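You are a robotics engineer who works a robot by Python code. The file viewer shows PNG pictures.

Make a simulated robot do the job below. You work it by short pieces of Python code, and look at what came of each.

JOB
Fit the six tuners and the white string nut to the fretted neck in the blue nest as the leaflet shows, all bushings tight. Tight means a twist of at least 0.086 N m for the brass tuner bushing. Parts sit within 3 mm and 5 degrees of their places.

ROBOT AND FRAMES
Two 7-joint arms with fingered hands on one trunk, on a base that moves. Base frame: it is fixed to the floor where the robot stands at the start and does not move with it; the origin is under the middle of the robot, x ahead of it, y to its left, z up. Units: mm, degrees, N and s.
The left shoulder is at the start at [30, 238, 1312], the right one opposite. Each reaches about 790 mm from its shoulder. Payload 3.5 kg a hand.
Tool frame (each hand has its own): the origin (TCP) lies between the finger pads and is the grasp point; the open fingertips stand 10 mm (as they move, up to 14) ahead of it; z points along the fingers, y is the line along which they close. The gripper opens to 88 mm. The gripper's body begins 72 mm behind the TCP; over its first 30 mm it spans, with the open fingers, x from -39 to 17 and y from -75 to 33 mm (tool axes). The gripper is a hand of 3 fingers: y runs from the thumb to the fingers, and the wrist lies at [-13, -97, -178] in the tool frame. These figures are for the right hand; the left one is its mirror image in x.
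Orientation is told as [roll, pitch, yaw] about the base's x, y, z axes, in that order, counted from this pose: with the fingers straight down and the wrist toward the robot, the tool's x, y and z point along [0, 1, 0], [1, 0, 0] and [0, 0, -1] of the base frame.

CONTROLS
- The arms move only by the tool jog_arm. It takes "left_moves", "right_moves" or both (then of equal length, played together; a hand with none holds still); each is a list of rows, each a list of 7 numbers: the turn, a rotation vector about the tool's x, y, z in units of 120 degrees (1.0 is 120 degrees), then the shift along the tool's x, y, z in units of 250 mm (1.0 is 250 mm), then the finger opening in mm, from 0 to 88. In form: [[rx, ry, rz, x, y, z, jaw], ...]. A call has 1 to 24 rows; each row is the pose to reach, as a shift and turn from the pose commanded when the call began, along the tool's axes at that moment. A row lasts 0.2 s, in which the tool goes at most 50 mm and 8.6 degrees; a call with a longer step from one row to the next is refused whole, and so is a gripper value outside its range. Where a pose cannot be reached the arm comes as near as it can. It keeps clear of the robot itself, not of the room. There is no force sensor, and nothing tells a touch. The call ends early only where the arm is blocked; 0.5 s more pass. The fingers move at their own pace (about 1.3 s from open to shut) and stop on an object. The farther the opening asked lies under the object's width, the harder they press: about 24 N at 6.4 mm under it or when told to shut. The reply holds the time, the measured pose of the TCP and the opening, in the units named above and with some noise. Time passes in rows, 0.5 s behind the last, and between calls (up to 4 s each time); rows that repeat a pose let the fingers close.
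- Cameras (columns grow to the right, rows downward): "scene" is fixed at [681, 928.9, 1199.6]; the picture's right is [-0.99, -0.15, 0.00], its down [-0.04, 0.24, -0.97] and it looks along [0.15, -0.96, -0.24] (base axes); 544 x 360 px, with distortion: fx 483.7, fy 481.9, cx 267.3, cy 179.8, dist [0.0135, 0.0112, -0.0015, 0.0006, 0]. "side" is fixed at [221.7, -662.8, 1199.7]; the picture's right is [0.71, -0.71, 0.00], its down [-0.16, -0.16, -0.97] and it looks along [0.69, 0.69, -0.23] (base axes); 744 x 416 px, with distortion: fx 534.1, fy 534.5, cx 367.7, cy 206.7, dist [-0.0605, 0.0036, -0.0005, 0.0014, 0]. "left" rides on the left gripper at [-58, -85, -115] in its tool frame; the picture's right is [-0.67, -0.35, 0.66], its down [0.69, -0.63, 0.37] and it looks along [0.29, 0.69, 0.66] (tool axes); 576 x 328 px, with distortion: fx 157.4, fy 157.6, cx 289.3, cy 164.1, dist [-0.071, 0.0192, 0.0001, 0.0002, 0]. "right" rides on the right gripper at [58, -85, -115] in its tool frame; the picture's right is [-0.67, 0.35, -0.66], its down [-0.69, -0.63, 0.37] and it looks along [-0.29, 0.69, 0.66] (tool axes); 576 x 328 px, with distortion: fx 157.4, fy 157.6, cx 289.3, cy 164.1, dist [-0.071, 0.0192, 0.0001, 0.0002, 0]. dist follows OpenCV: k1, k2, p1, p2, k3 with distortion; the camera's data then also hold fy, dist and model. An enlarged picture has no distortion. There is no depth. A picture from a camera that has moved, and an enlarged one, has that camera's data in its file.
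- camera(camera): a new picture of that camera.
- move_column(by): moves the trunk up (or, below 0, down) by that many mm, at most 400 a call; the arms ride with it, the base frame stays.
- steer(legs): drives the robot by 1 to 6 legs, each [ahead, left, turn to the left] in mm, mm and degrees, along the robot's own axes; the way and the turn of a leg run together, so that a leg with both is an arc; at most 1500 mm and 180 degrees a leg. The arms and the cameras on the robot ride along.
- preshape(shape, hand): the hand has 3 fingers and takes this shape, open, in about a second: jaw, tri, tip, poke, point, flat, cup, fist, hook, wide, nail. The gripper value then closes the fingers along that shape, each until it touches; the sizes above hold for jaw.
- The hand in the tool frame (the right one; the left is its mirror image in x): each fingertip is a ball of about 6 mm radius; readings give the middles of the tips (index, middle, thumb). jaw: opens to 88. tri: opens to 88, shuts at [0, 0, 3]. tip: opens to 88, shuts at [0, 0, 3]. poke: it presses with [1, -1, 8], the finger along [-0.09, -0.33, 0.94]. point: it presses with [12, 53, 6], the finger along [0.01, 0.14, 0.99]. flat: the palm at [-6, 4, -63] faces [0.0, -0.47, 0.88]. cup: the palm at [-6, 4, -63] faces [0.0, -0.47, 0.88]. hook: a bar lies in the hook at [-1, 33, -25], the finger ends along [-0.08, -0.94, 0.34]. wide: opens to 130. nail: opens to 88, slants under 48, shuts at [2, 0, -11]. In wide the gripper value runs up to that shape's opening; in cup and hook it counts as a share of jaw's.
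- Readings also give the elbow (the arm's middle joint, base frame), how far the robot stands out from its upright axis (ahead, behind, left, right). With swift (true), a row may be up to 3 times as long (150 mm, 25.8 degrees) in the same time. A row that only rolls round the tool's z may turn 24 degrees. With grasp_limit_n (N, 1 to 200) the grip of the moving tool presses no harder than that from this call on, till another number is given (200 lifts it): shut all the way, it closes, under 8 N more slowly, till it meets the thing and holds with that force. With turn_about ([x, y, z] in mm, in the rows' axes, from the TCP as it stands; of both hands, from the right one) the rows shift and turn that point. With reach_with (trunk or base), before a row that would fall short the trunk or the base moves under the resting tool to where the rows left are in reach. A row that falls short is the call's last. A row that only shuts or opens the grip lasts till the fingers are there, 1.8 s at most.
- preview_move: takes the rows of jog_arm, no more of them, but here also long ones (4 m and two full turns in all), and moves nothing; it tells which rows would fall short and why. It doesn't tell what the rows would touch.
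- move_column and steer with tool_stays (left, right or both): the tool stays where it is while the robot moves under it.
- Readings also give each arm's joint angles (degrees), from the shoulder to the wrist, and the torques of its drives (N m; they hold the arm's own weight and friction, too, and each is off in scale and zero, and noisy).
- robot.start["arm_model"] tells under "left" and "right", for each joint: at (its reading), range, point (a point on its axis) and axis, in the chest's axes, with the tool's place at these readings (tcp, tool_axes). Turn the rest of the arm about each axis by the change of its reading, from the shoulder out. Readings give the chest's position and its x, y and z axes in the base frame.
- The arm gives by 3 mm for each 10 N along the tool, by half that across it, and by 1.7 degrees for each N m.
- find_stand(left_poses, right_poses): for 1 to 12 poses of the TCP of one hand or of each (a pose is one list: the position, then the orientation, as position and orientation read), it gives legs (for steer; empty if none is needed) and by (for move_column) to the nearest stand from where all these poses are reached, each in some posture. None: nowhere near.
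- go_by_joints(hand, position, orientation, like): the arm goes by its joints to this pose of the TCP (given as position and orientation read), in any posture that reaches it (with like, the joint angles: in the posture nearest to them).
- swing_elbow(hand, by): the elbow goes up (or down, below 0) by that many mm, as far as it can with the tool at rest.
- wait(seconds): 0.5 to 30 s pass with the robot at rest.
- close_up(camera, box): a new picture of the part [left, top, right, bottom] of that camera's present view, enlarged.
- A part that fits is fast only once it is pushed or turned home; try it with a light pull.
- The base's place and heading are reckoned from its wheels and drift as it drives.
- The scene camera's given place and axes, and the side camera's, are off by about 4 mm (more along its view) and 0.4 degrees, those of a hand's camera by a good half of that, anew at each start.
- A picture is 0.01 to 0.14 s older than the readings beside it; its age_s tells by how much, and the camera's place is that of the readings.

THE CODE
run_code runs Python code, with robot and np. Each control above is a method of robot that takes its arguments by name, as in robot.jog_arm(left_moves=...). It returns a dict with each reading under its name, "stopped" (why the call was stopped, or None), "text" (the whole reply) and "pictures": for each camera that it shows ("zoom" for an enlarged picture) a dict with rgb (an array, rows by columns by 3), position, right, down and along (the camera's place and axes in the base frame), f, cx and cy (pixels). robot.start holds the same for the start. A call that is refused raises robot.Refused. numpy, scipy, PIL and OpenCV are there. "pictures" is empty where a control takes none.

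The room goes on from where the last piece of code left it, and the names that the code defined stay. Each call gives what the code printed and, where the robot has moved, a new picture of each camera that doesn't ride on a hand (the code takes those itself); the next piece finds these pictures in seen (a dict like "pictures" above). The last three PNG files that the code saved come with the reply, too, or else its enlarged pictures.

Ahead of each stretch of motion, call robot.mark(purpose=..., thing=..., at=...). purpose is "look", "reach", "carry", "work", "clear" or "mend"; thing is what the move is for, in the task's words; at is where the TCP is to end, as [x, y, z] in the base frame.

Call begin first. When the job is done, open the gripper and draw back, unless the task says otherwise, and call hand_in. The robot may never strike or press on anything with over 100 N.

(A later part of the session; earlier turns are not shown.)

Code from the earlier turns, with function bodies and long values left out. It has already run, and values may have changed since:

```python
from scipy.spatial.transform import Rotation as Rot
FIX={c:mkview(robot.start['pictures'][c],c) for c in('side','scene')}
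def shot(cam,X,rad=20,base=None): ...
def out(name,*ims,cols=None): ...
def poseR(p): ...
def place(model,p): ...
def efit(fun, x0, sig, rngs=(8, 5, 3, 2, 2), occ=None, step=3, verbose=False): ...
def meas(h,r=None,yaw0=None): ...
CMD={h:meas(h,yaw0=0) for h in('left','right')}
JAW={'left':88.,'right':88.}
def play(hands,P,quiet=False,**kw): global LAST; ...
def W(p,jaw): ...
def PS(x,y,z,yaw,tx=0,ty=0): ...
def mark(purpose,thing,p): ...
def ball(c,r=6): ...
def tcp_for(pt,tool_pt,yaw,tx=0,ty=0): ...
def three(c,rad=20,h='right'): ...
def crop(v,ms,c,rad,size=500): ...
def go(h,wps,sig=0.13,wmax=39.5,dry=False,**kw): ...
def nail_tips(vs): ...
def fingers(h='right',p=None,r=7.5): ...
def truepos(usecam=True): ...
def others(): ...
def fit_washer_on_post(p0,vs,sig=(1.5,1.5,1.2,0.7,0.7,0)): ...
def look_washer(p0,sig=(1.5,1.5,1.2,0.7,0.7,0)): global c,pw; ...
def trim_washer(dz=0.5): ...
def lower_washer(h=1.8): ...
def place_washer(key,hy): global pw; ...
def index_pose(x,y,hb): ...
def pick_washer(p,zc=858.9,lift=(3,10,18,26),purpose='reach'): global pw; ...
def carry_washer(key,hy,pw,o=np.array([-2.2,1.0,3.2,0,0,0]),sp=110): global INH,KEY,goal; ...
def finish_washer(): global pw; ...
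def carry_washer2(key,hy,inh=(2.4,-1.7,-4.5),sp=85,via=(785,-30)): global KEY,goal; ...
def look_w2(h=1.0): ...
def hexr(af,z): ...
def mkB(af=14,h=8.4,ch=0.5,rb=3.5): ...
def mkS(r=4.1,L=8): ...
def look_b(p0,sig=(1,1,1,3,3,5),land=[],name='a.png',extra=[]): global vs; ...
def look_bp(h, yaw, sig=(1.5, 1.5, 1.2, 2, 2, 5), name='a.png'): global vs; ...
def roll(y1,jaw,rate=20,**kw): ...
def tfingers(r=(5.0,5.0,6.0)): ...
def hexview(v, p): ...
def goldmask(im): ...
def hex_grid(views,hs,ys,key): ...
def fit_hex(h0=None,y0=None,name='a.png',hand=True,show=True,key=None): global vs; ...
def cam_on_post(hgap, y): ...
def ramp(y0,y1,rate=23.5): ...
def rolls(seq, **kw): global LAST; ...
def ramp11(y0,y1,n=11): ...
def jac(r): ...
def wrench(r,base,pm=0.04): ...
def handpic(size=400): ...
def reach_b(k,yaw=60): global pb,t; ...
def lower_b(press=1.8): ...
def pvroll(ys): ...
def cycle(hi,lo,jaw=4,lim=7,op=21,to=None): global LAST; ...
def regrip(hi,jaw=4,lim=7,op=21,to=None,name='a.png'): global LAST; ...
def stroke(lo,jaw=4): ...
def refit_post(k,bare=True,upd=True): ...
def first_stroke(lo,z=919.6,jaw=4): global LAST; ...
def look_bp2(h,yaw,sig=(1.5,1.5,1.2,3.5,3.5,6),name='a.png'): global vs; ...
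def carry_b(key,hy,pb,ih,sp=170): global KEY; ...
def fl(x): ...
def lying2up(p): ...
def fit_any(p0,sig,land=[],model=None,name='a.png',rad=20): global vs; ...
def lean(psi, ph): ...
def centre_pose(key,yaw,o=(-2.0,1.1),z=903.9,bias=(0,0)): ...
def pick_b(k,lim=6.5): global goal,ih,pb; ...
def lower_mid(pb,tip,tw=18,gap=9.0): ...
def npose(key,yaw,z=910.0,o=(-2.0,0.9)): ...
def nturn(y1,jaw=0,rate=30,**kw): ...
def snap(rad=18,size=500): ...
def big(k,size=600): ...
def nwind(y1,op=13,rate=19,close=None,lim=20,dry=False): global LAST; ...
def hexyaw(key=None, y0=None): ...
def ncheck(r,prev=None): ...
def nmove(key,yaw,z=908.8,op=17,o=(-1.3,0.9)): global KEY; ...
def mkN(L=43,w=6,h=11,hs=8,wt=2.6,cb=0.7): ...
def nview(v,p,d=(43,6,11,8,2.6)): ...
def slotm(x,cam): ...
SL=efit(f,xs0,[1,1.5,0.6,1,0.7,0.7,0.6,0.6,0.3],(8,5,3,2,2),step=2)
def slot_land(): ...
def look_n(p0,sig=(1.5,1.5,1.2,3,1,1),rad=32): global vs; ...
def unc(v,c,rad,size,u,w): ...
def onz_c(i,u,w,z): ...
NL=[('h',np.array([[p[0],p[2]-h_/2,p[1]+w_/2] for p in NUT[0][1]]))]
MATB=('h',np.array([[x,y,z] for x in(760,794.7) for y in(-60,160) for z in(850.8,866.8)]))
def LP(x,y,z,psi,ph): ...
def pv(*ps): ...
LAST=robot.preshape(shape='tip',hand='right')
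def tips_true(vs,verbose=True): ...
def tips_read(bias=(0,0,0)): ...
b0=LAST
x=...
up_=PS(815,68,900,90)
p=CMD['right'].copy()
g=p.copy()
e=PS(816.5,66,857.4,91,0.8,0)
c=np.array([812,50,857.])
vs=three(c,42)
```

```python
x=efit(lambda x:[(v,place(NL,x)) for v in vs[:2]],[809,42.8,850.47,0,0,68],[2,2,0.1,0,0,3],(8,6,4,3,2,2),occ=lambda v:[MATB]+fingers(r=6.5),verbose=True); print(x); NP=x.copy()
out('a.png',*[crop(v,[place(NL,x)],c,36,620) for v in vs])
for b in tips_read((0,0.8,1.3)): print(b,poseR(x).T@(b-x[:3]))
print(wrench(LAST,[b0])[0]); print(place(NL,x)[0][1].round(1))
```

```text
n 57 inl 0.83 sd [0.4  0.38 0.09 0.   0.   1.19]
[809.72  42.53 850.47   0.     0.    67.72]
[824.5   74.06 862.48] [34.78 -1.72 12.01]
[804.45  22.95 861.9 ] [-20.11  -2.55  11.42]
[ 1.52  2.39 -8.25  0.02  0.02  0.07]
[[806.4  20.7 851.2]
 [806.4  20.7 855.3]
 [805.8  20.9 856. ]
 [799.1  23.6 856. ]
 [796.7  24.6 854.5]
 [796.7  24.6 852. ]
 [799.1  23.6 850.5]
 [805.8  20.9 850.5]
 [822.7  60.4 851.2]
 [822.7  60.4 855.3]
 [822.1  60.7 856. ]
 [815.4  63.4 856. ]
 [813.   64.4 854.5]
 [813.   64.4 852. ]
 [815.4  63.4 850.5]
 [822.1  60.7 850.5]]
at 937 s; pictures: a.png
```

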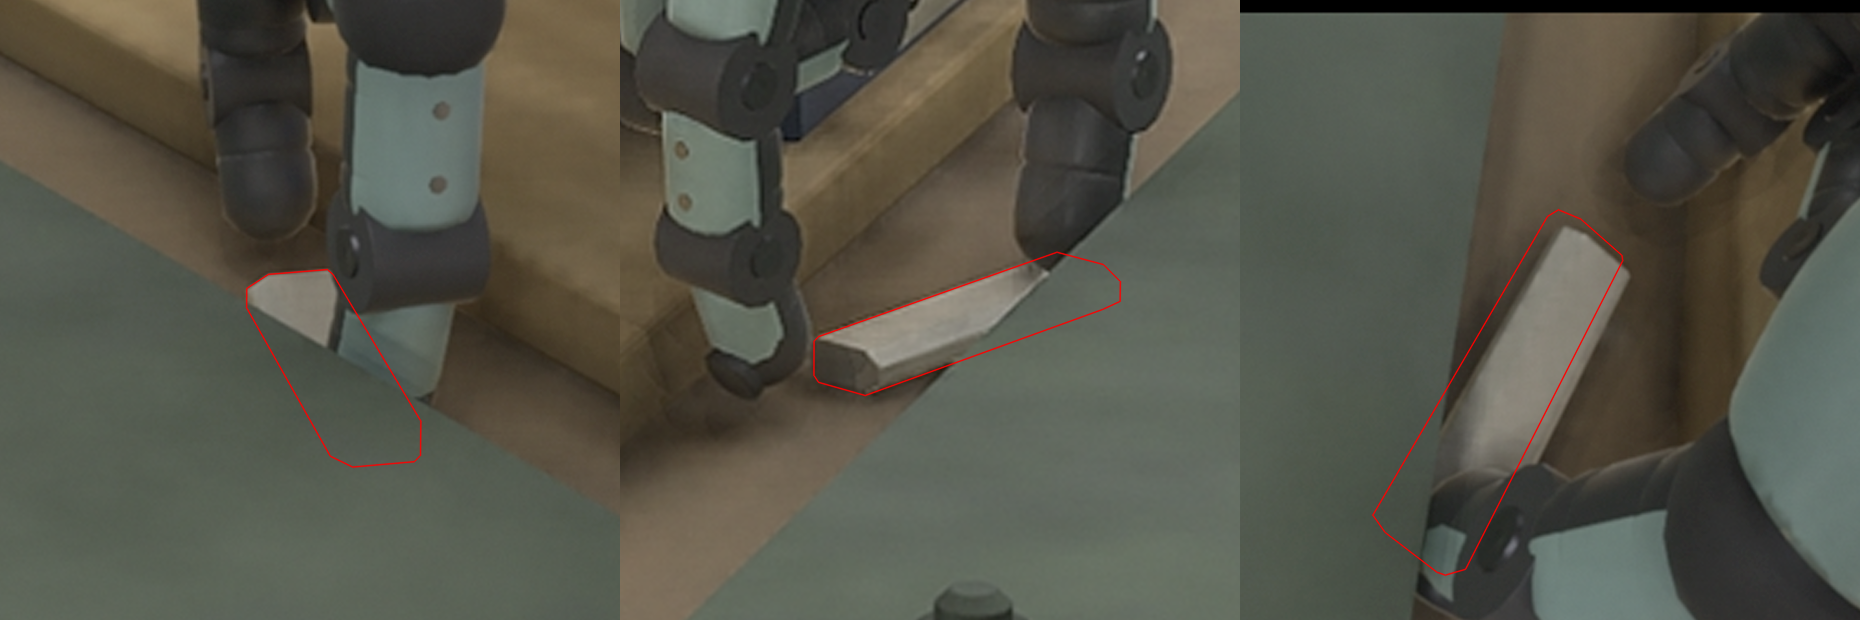

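```python
p=CMD['right'].copy(); e=PS(817.5,66,858.6,90.5,0.8,0)
mid=PS(818.5,54,858.6,80,1.4,1.6)
mark('mend','white string nut',e)
go('right',[(p+[0,0,1.4,0,0,0],38,8),(mid,38,25),(e,38,25)],wmax=20)
print(LAST['right_fingertips'],wrench(LAST,[b0])[0])
c=np.array([815,62,857.]); vs=three(c,42)
x=efit(lambda x:[(v,place(NL,x)) for v in vs[:2]],[815,62,850.47,0,0,88],[3,3,0.1,0,0,5],(12,10,8,6,4,3,2,2),occ=lambda v:[MATB]+fingers(r=6.5),verbose=True); print(x)
out('a.png',*[crop(v,[place(NL,x)],c,40,620) for v in vs])
for b in tips_read((0,0.8,1.3)): print(b,poseR(x).T@(b-x[:3]))
```

```text
t 939.0 right cmd [817.5  66.  858.6   0.8   0.   90.5] meas-cmd [-0.34 -0.26  5.3  -0.5  -0.5  -0.3 ] open 41.6 elbow [ 633. -183. 1196.] q [ 47.  56. -77.  86. 124. -46. -63.]
[[0.0, 24.6, 2.5], [-6.5, -3.6, -43.4], [0.6, -29.1, 1.7]] [ 0.47  1.56 -5.02  0.01  0.04  0.14]
n 74 inl 0.87 sd [0.19 0.32 0.09 0.   0.   0.69]
[817.03  58.2  850.48   0.     0.    85.59]
[817.09  91.15 862.83] [32.86  2.47 12.35]
[816.67  37.45 863.34] [-20.72  -1.24  12.86]
at 939 s; pictures: scene, side, a.png
```

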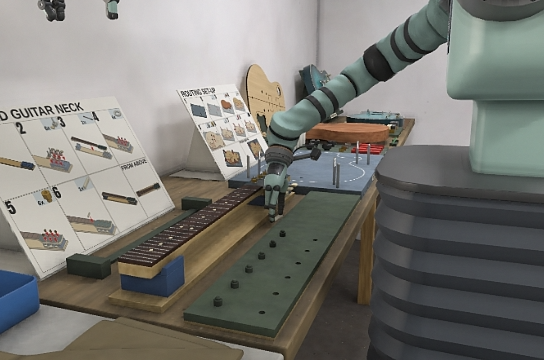

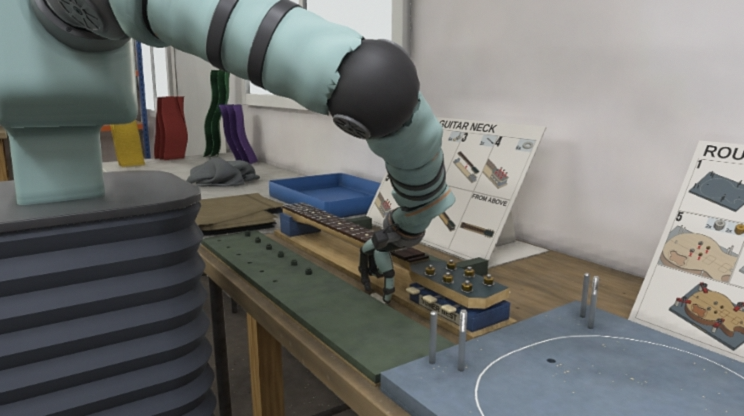

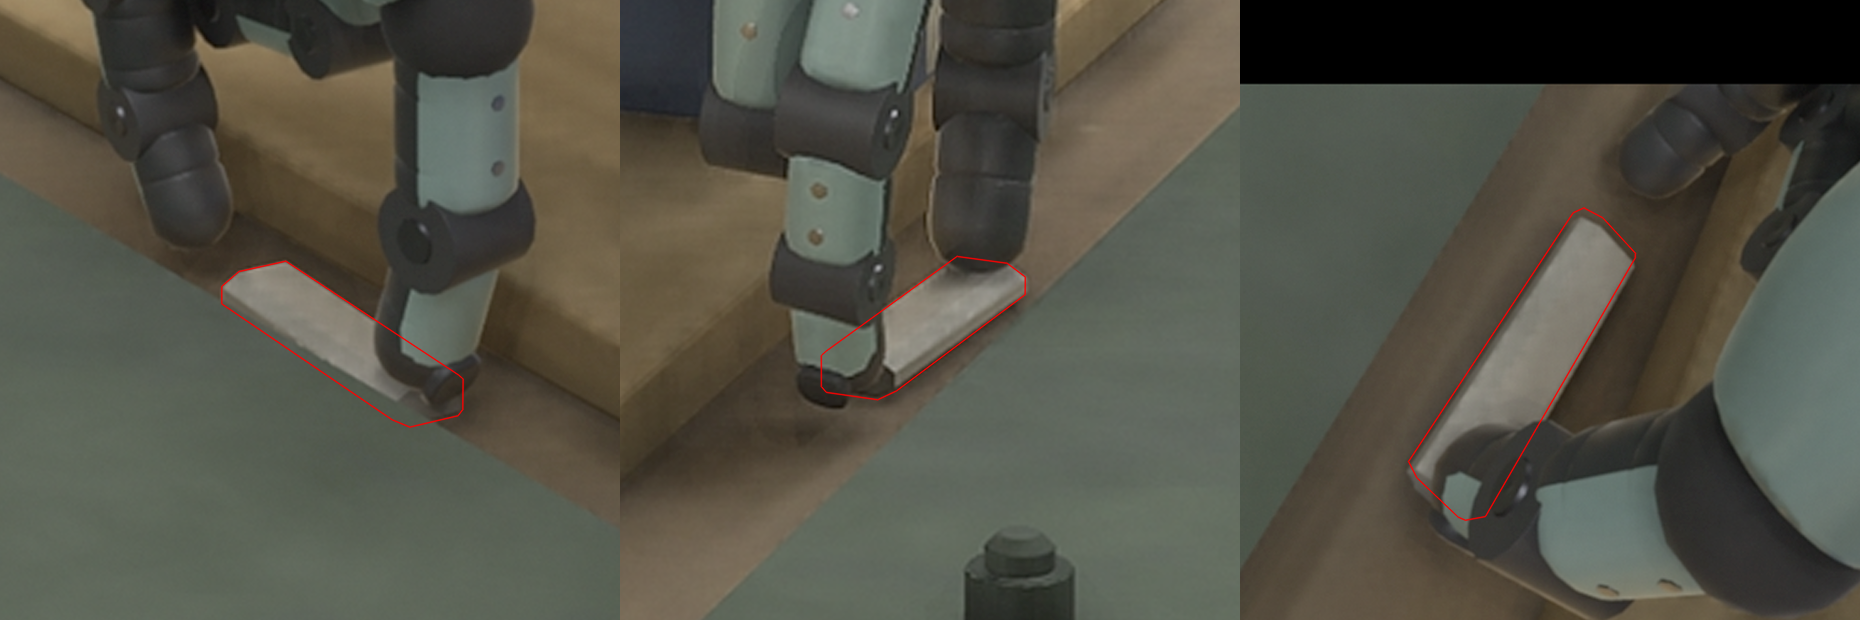

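```python
NP=x.copy()
ctr=NP[:3]+poseR(NP)@np.array([0,-1.0,0]); print(ctr)
g=tcp_for(ctr+[1.0,-0.6,0],[1.3,-0.8,0],NP[5]); g[2]=845.0; print(g)
p=CMD['right'].copy(); h0=g.copy(); h0[2]=867
mark('mend','white string nut',g)
go('right',[(p+[0,0,6,0,0,0],38,30),(h0,38,40)])
LAST=robot.preshape(shape='nail',hand='right'); JAW['right']=88.0
print(LAST['right_fingertips'])
h1=g.copy(); h1[2]=856
play(['right'],np.array([W(h0,46),W(h0+[0,0,-1,0,0,0],46),W(h0+[0,0,-3,0,0,0],46),W(h0+[0,0,-7,0,0,0],46),W(h1,46)]),grasp_limit_n=8)
print(LAST['right_fingertips'])
c=np.array([817,58,862.]); vs=three(c,56); B=nail_tips(vs)
x=efit(lambda x:[(v,place(NL,x)) for v in vs[:2]],NP,[1,1,0.1,0,0,2],(4,3,2,2),occ=lambda v:[MATB]+fingers(),verbose=True); print(x)
out('a.png',*[crop(v,[place(NL,x)]+[[ball(b,5.55)] for b in B],c,54,620) for v in vs])
for b in B+tips_read(): print(poseR(x).T@(b-x[:3]))
c=np.array([840,40,915.]); out('b.png',*[crop(shot(k,c,70),[],c,65,700) for k in('side','scene')])
```

```text
[818.02  58.13 850.48]
[820.38  58.22 845.     0.     0.    85.59]
t 940.0 right cmd [820.38  58.22 867.     0.     0.    85.59] meas-cmd [ 1.19  0.53  2.4   0.07 -0.41 -0.19] open 37.7 elbow [ 633. -187. 1201.] q [ 47.  58. -78.  88. 122. -43. -58.]
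[[-1.0, 49.3, 1.8], [-7.1, -4.7, -39.6], [0.8, -47.9, 1.9]]
t 943.2 right cmd [820.38  58.22 856.     0.     0.    85.59] meas-cmd [ 0.42 -0.23  2.7   0.18 -0.32 -0.19] open 46.1 elbow [ 631. -186. 1194.] q [ 46.  56. -77.  86. 122. -43. -60.]
[[0.2, 28.3, -11.6], [-6.9, -2.6, -39.1], [-0.3, -30.0, -10.8]]
tip 0 [820.39  88.45 870.58] [-2.42  2.27  0.19] 0.72
tip 2 [817.35  28.77 869.61] [-1.28  0.73  0.21] 0.46
n 115 inl 0.93 sd [0.14 0.25 0.08 0.   0.   0.44]
[816.93  58.88 850.48   0.     0.    85.9 ]
[29.74 -1.34 20.1 ]
[-30.01  -2.57  19.12]
[27.65 -3.91 19.92]
[-30.65  -3.91  18.92]
at 943 s; pictures: scene, side, a.png, b.png
```

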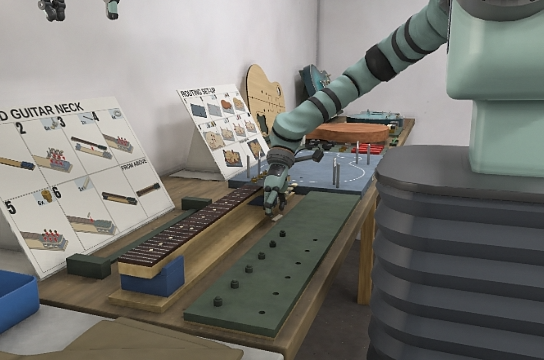

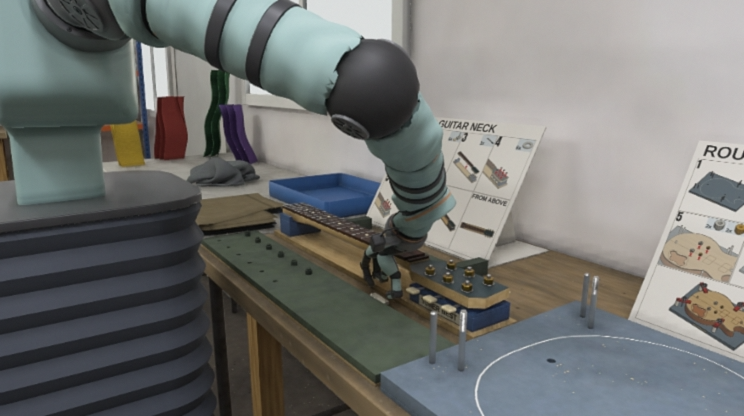

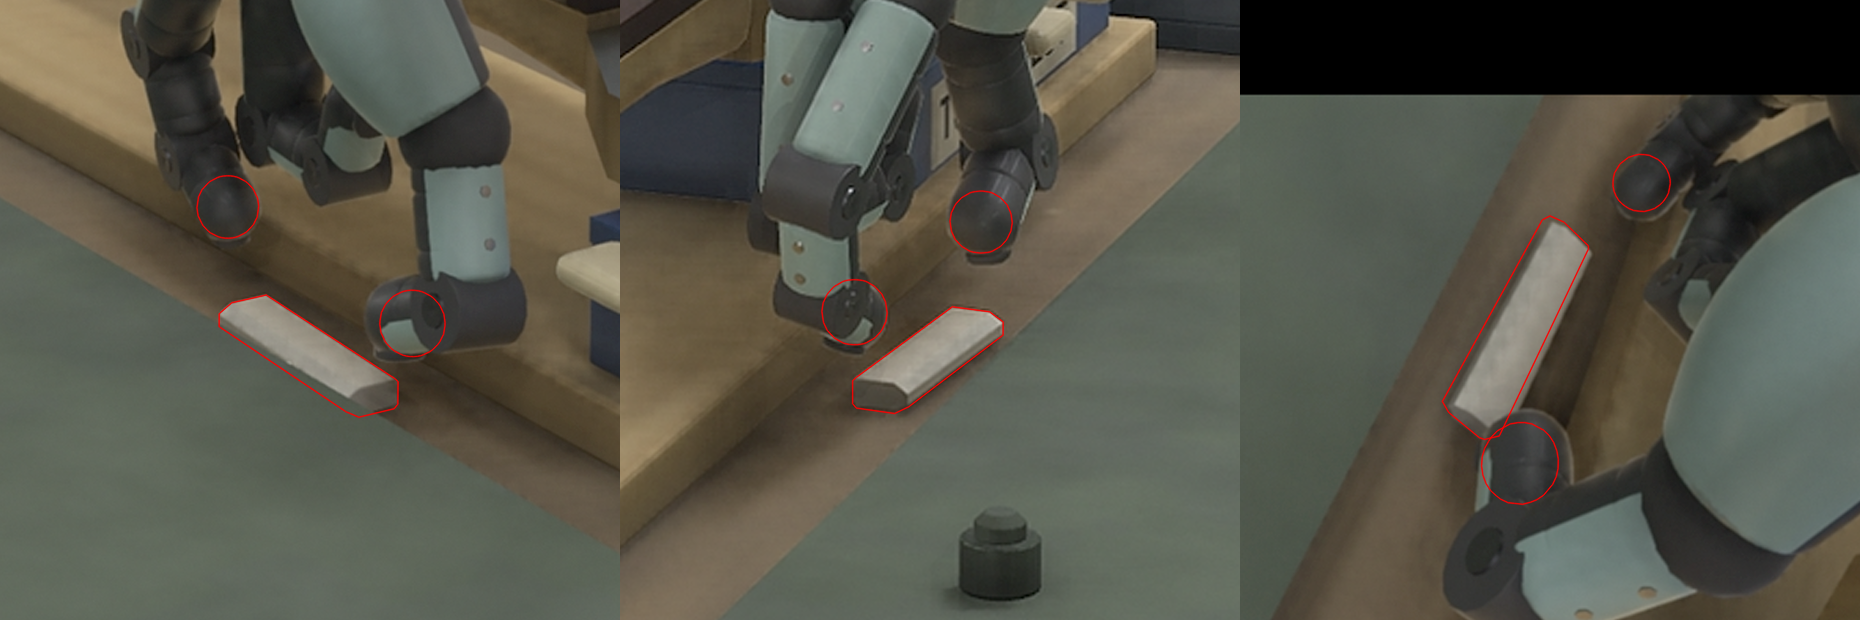

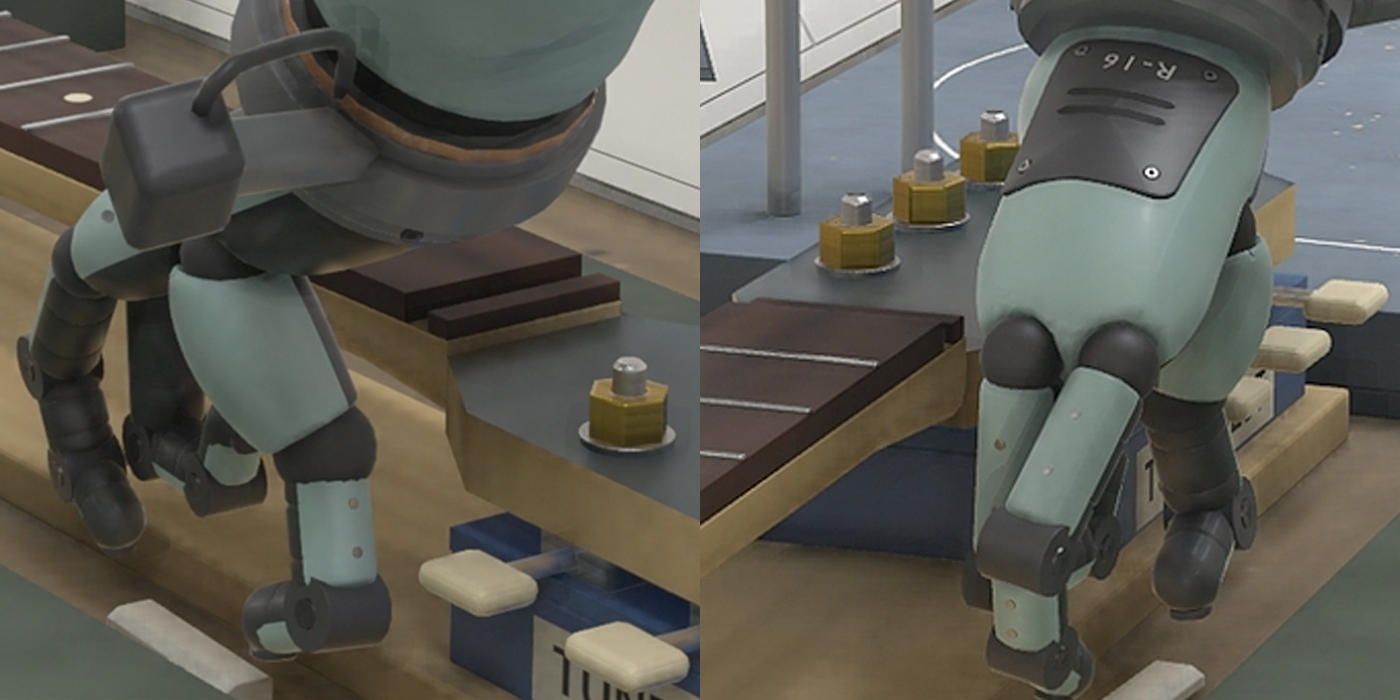

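```python
NP=x.copy(); b0=LAST
g=PS(819.7,58.4,842.7,85.9,-0.5,0)
go('right',[(g+[0,0,3,0,0,0],46,22),(g,46,7)])
print(LAST['right_fingertips'],wrench(LAST,[b0])[0],meas('right'))
c=np.array([817,58,857.]); vs=three(c,44); B=nail_tips(vs)
out('a.png',*[crop(v,[place(NL,x)]+[[ball(b,5.55)] for b in B],c,42,620) for v in vs])
for b in B+tips_read(): print(poseR(x).T@(b-x[:3]))
```

```text
t 944.6 right cmd [819.7  58.4 842.7  -0.5   0.   85.9] meas-cmd [-1.48  0.31  3.8   0.17 -0.37 -0.5 ] open 46.1 elbow [ 629. -180. 1185.] q [ 45.  55. -78.  84. 121. -42. -61.]
[[0.2, 28.3, -11.6], [-6.9, -2.6, -39.1], [-0.3, -30.0, -10.8]] [-0.56  0.28 -2.75  0.03  0.01  0.07] [818.22  58.71 846.5   -0.33  -0.37  85.4 ]
tip 0 [819.86  89.31 857.69] [-0.35  2.31 -0.26] 0.89
tip 2 [815.66  32.26 858.57] [-0.38  3.41  1.11] 0.47
[30.56 -0.75  7.21]
[-26.65  -0.64   8.09]
[28.28 -1.27  7.47]
[-30.02  -1.26   6.98]
at 945 s; pictures: scene, side, a.png
```

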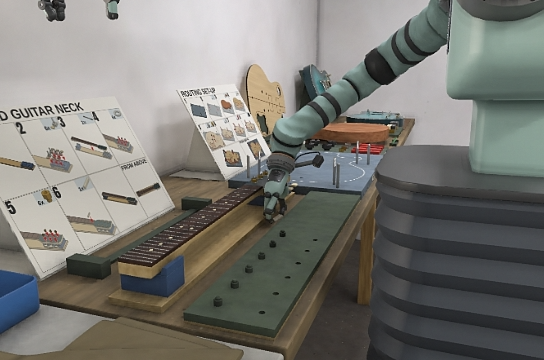

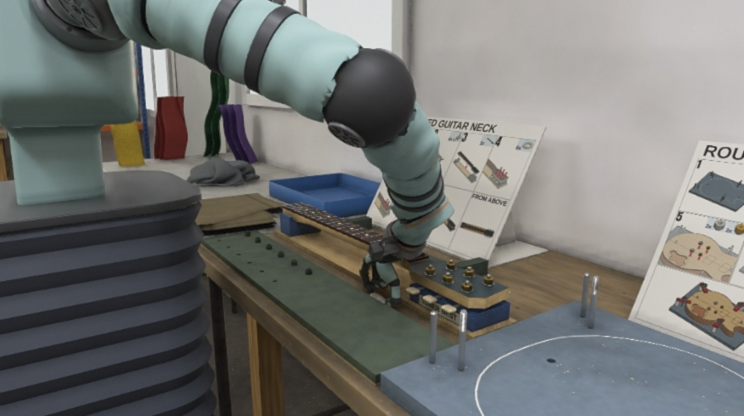

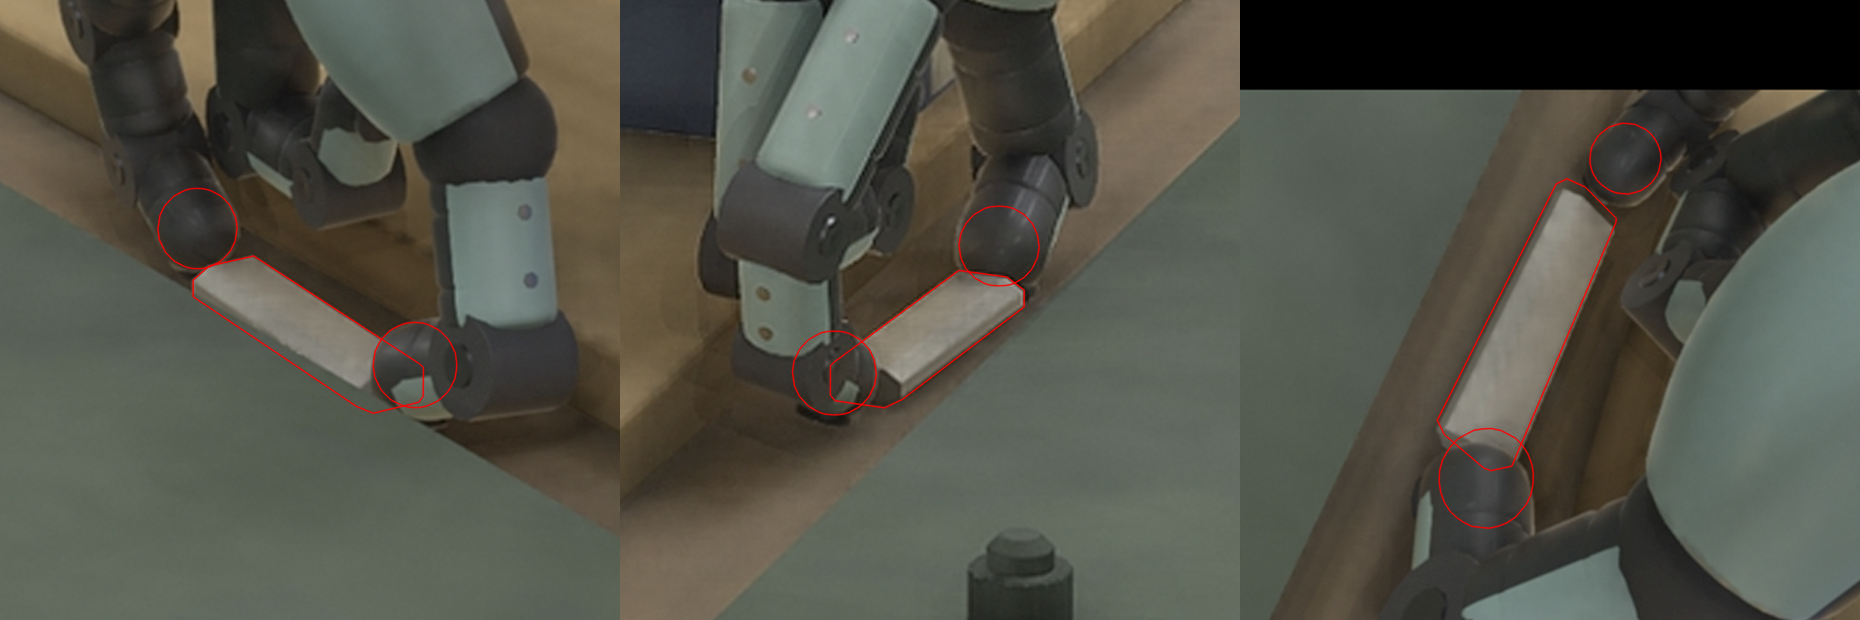

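```python
p=CMD['right'].copy()
play(['right'],np.array([W(p,0),W(p,0),W(p,0)]),grasp_limit_n=5)
print(LAST['right_fingertips'],wrench(LAST,[b0])[0],meas('right'))
c=np.array([817,58,857.]); vs=three(c,40)
out('a.png',*[crop(v,[place(NL,x)],c,36,620) for v in vs])
for b in tips_read(): print(poseR(x).T@(b-x[:3]))
```

```text
t 945.7 right cmd [819.7  58.4 842.7  -0.5   0.   85.9] meas-cmd [-1.37  0.23  3.4   0.08 -0.27 -0.5 ] open 39.8 elbow [ 629. -180. 1185.] q [ 45.  55. -78.  84. 121. -42. -61.]
[[1.6, 24.7, -11.1], [-7.1, -3.4, -43.1], [1.0, -25.9, -11.6]] [-0.54 -0.94 -1.5   0.01 -0.03  0.  ] [818.33  58.63 846.1   -0.42  -0.27  85.4 ]
[24.64  0.02  6.54]
[-25.96  -0.13   7.39]
at 946 s; pictures: scene, side, a.png
```

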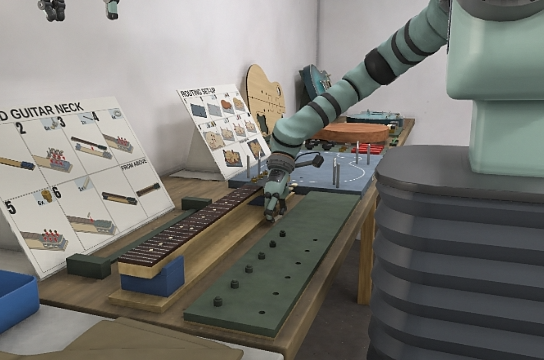

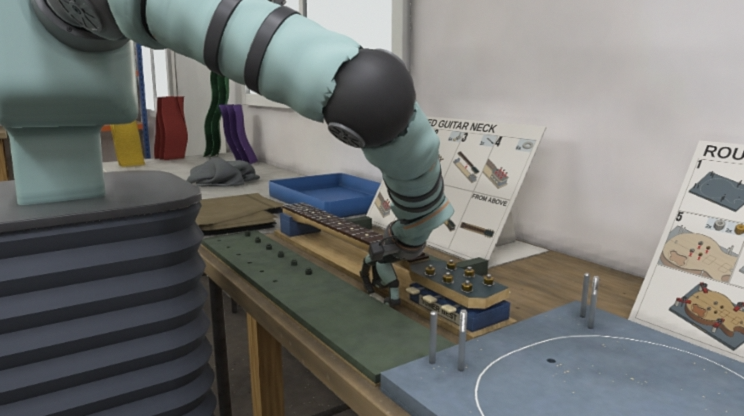

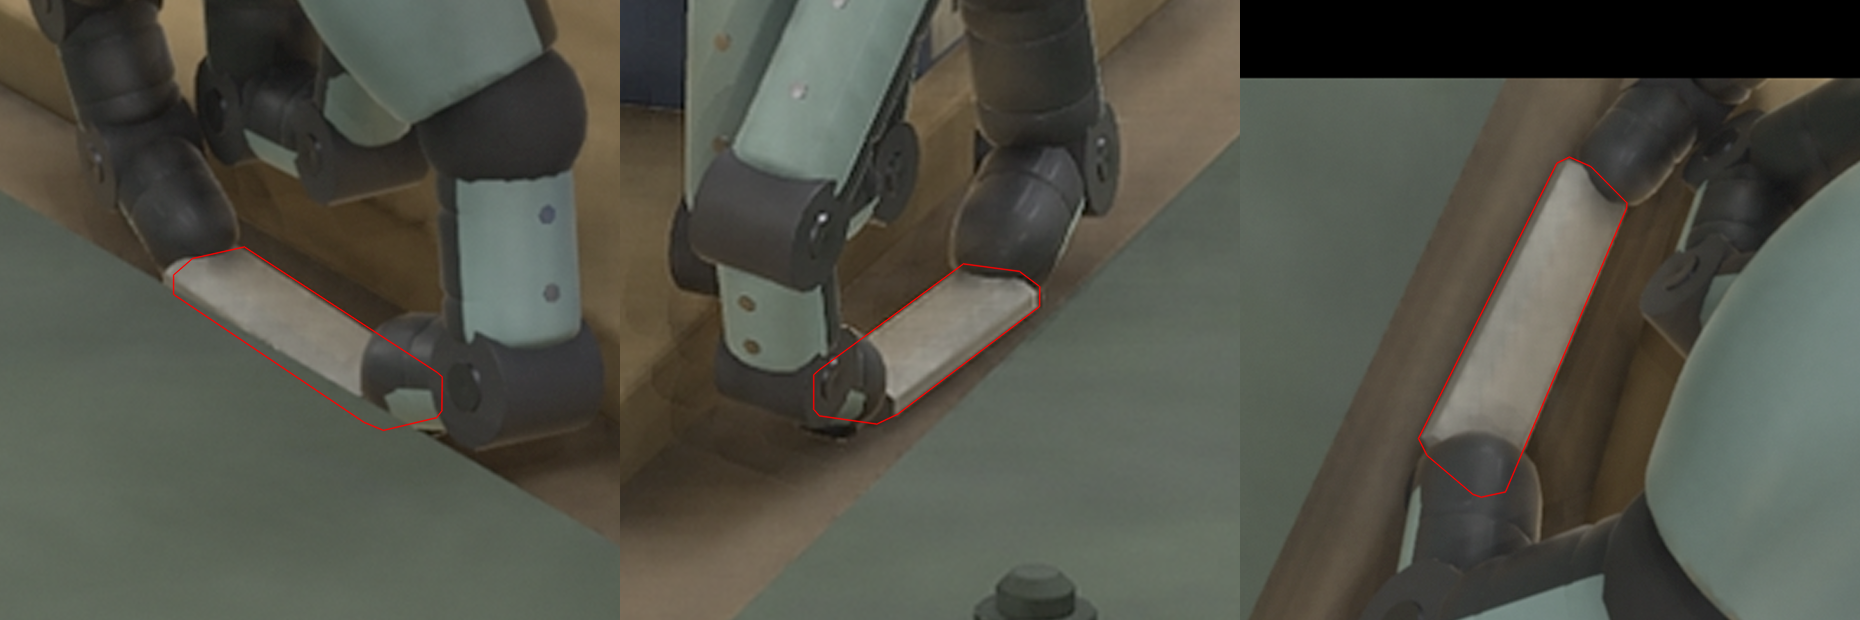

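```python
p=CMD['right'].copy()
D=[(0,4),(0,12),(-1,20),(-6,25),(-18,26),(-33,26),(-45,25.5),(-50,25)]
mark('mend','white string nut',p+[-50,0,25,0,0,0])
play(['right'],np.array([W(p+[a,0,b,0,0,0],0) for a,b in D]))
print(LAST['right_fingertips'])
c=np.array([767,58,873.]); vs=three(c,44)
out('a.png',*[crop(v,[],c,40,620) for v in vs])
```

```text
t 947.8 right cmd [769.7  58.4 867.7  -0.5   0.   85.9] meas-cmd [-1.98  0.17  2.5  -0.09  0.14 -0.  ] open 37.7 elbow [ 611. -210. 1215.] q [ 46.  63. -82. 100. 112. -36. -52.]
[[0.4, 23.8, -10.4], [-7.2, -2.3, -46.3], [0.0, -25.3, -10.7]]
at 948 s; pictures: scene, side, a.png
```

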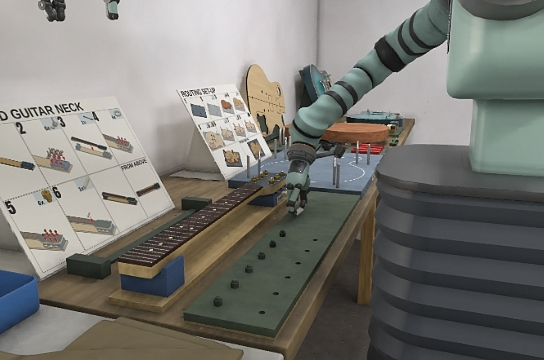

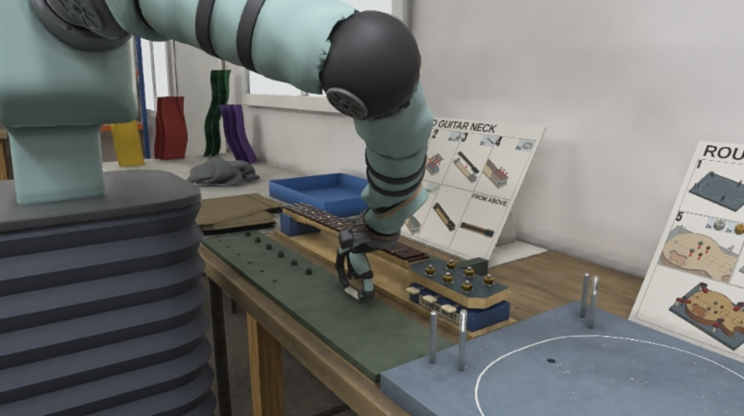

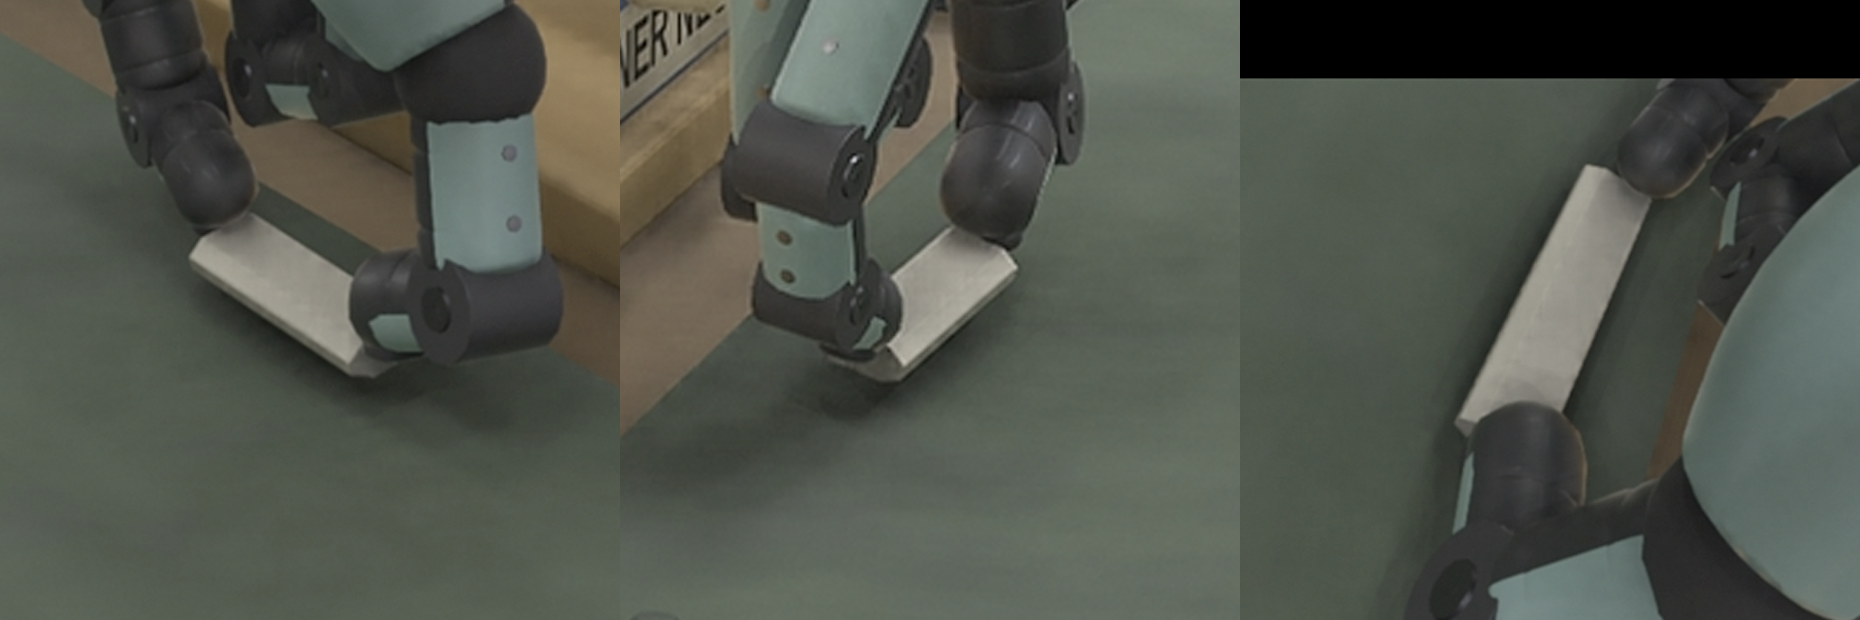

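```python
vs_old=vs
def fitL(vs,p0,sig=(2,2,2,2,12,3),occ=()):
    # pose with roll about the nut's own length: p=[x,y,z,pitch,roll,yaw]
    def mk(x):
        R=Rot.from_euler('ZYX',[x[5],x[3],x[4]],degrees=True).as_matrix(); return [(k,(m-[0,0,2.78])@R.T+x[:3]) for k,m in NL]
    x=efit(lambda x:[(v,mk(x)) for v in vs if v.cam in FIX],p0,[sig[0],sig[1],sig[2],sig[3],sig[4],sig[5]],(10,8,6,4,3,2,2),occ=lambda v:list(occ)+fingers(),verbose=True); print(x); return x,mk(x)
x0,m0=fitL(vs_old,[766.5,59,873.5,0,-8,86])
vs=three(c,44); x1,m1=fitL(vs,x0)
out('a.png',*[crop(v,[m1],c,36,620) for v in vs])
print(tips_read((-0.4,1.5,0)))
ims=[]
for e_,k in(((765.5,36,875),'side'),((768,81,875),'scene'),((768,81,875),'side')):
    ims.append(crop(shot(k,e_,14),[],np.array(e_),13,620))
out('b.png',*ims)
```

```text
n 97 inl 0.95 sd [0.23 0.45 0.18 0.55 2.53 0.66]
[767.18  59.9  874.27   0.91 -16.17  86.42]
n 98 inl 0.96 sd [0.22 0.44 0.18 0.53 2.6  0.64]
[767.2   59.95 874.27   0.97 -16.64  86.38]
[array([768.64,  83.95, 880.35]), array([765.53,  34.95, 881.16])]
at 948 s; pictures: a.png, b.png
```

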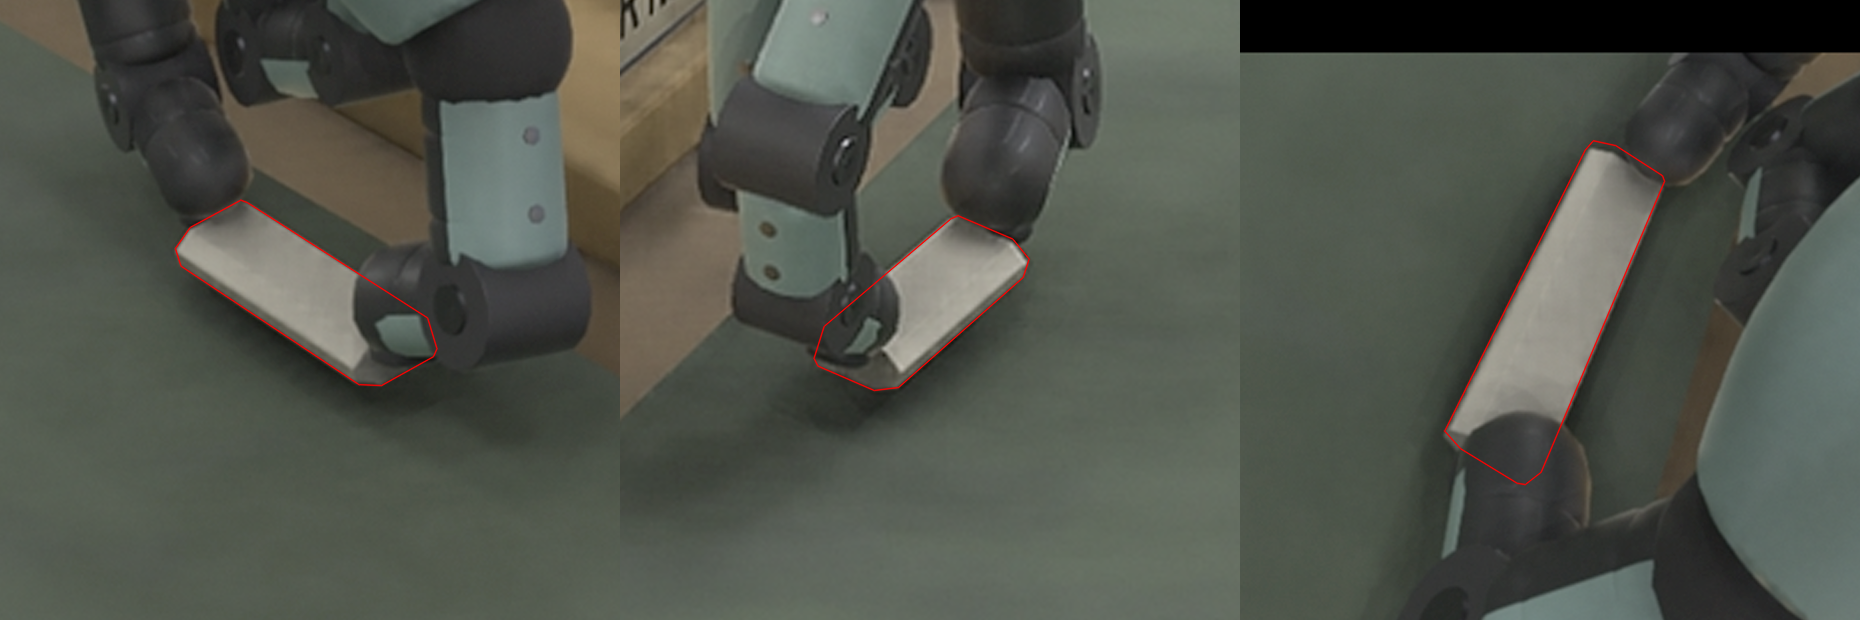

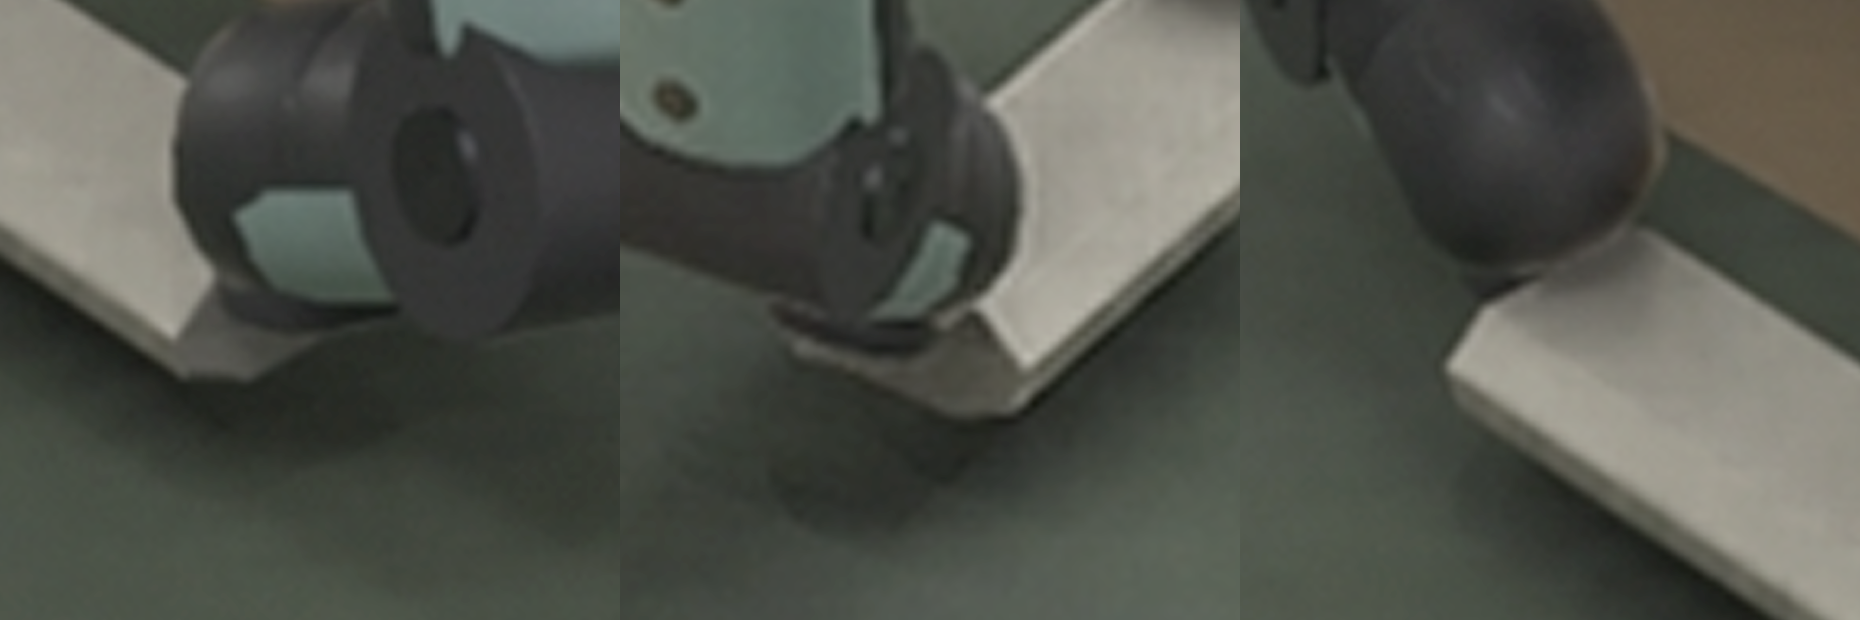

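```python
t=PS(768,60,867.0,-0.5,0,0)
print(go('right',[(t,0,60)],dry=True).split('\n')[0])
mark('mend','white string nut',t)
go('right',[(t,0,60)])
print(LAST['right_fingertips'],tips_read())
c=np.array([766,61,874.]); vs=three(c,40)
x1,m1=fitL(vs,[766,61,872.5,0,-16,0])
out('a.png',*[crop(v,[m1],c,34,620) for v in vs])
```

```text
every row is in reach
t 950.9 right cmd [768.   60.  867.    0.    0.   -0.5] meas-cmd [-2.59  0.47  2.6   0.3   0.1  -0.1 ] open 25.5 elbow [ 487. -174. 1081.] q [  7.  44. -45. 119.  26. -80.  83.]
[[1.9, 17.2, -10.2], [-6.9, -3.8, -40.0], [0.4, -20.0, -12.4]] [array([782.65,  62.13, 879.78]), array([745.44,  61.01, 882.04])]
n 165 inl 0.55 sd [0.46 0.24 0.1  0.47 2.56 0.92]
[766.18  62.29 871.18  -1.33   5.37   6.02]
at 952 s; pictures: scene, side, a.png
```

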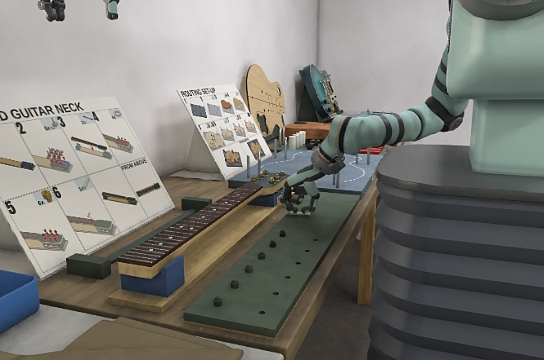

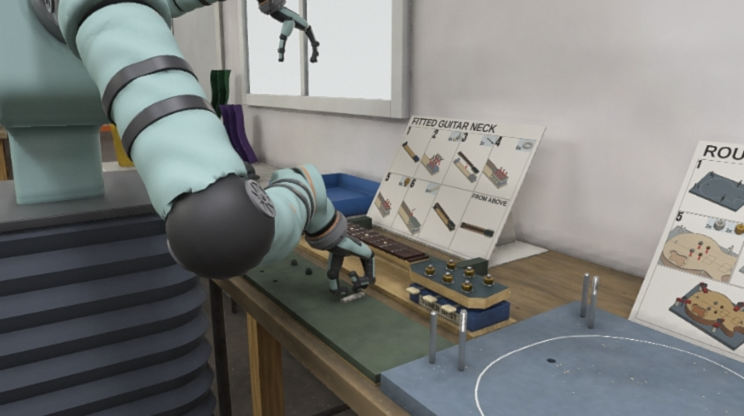

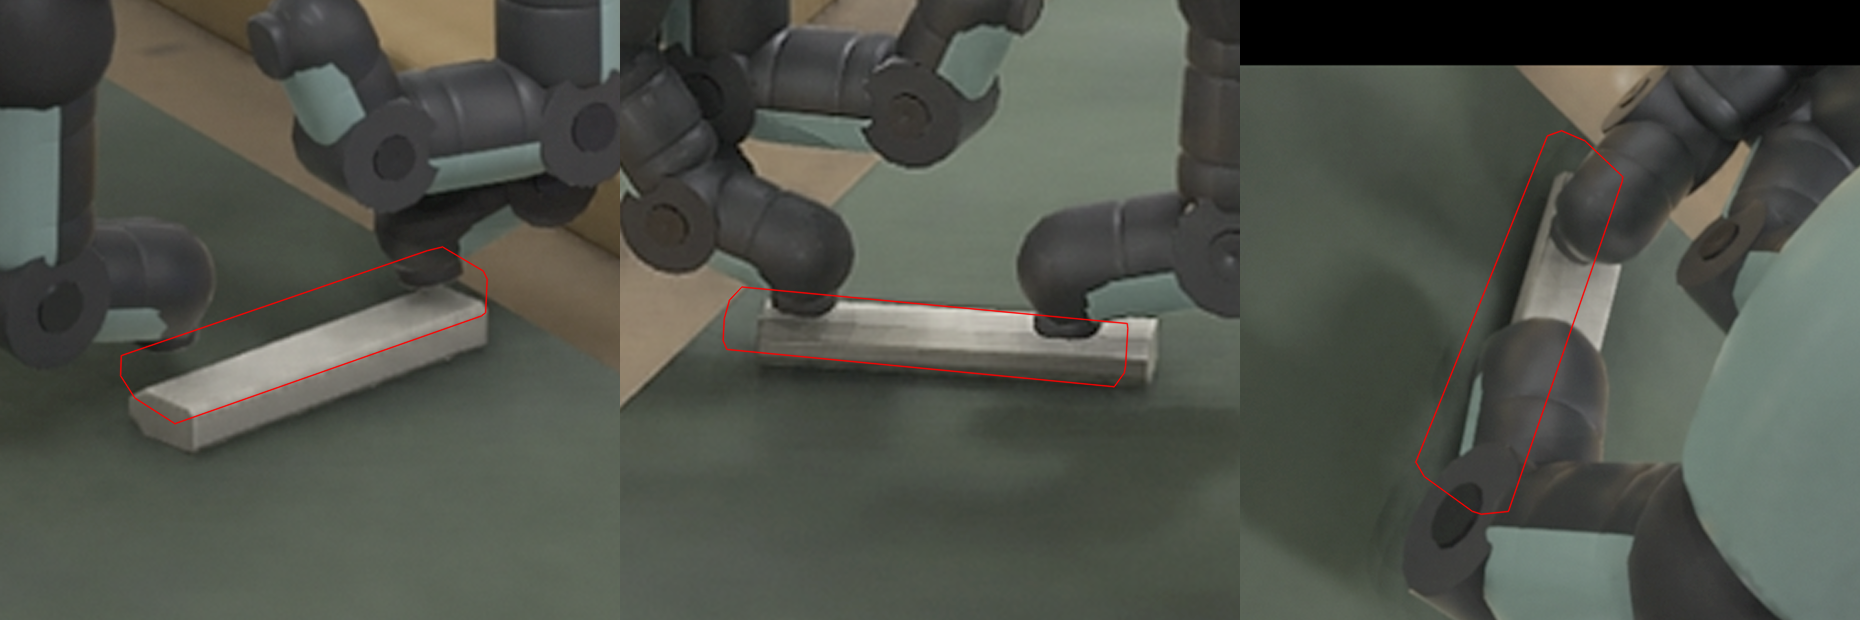

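```python
x=efit(lambda x:[(v,place(NL,x)) for v in vs[:2]],[762.5,59.5,866.8,0,0,6],[2,2,0.2,0,0,3],(10,8,6,4,3,2,2),occ=lambda v:fingers(),verbose=True); print(x); NP=x.copy()
out('a.png',*[crop(v,[place(NL,x)],c,34,620) for v in vs])
print(SL)
c2=np.array([880,64,921.]); v2=[shot(k,c2,42) for k in('side','scene')]
trial=place(NL,PS(880,63,920.8,0))
out('b.png',*[crop(v,[trial,slotm(SL,v.cam)],c2,40,800) for v in v2])
```

```text
n 181 inl 0.65 sd [0.17 0.17 0.08 0.   0.   0.59]
[763.9   57.94 866.73   0.     0.     9.23]
[879.97  43.93 920.77  43.19   5.87   6.47 918.67 914.88  -0.07]
at 952 s; pictures: a.png, b.png
```

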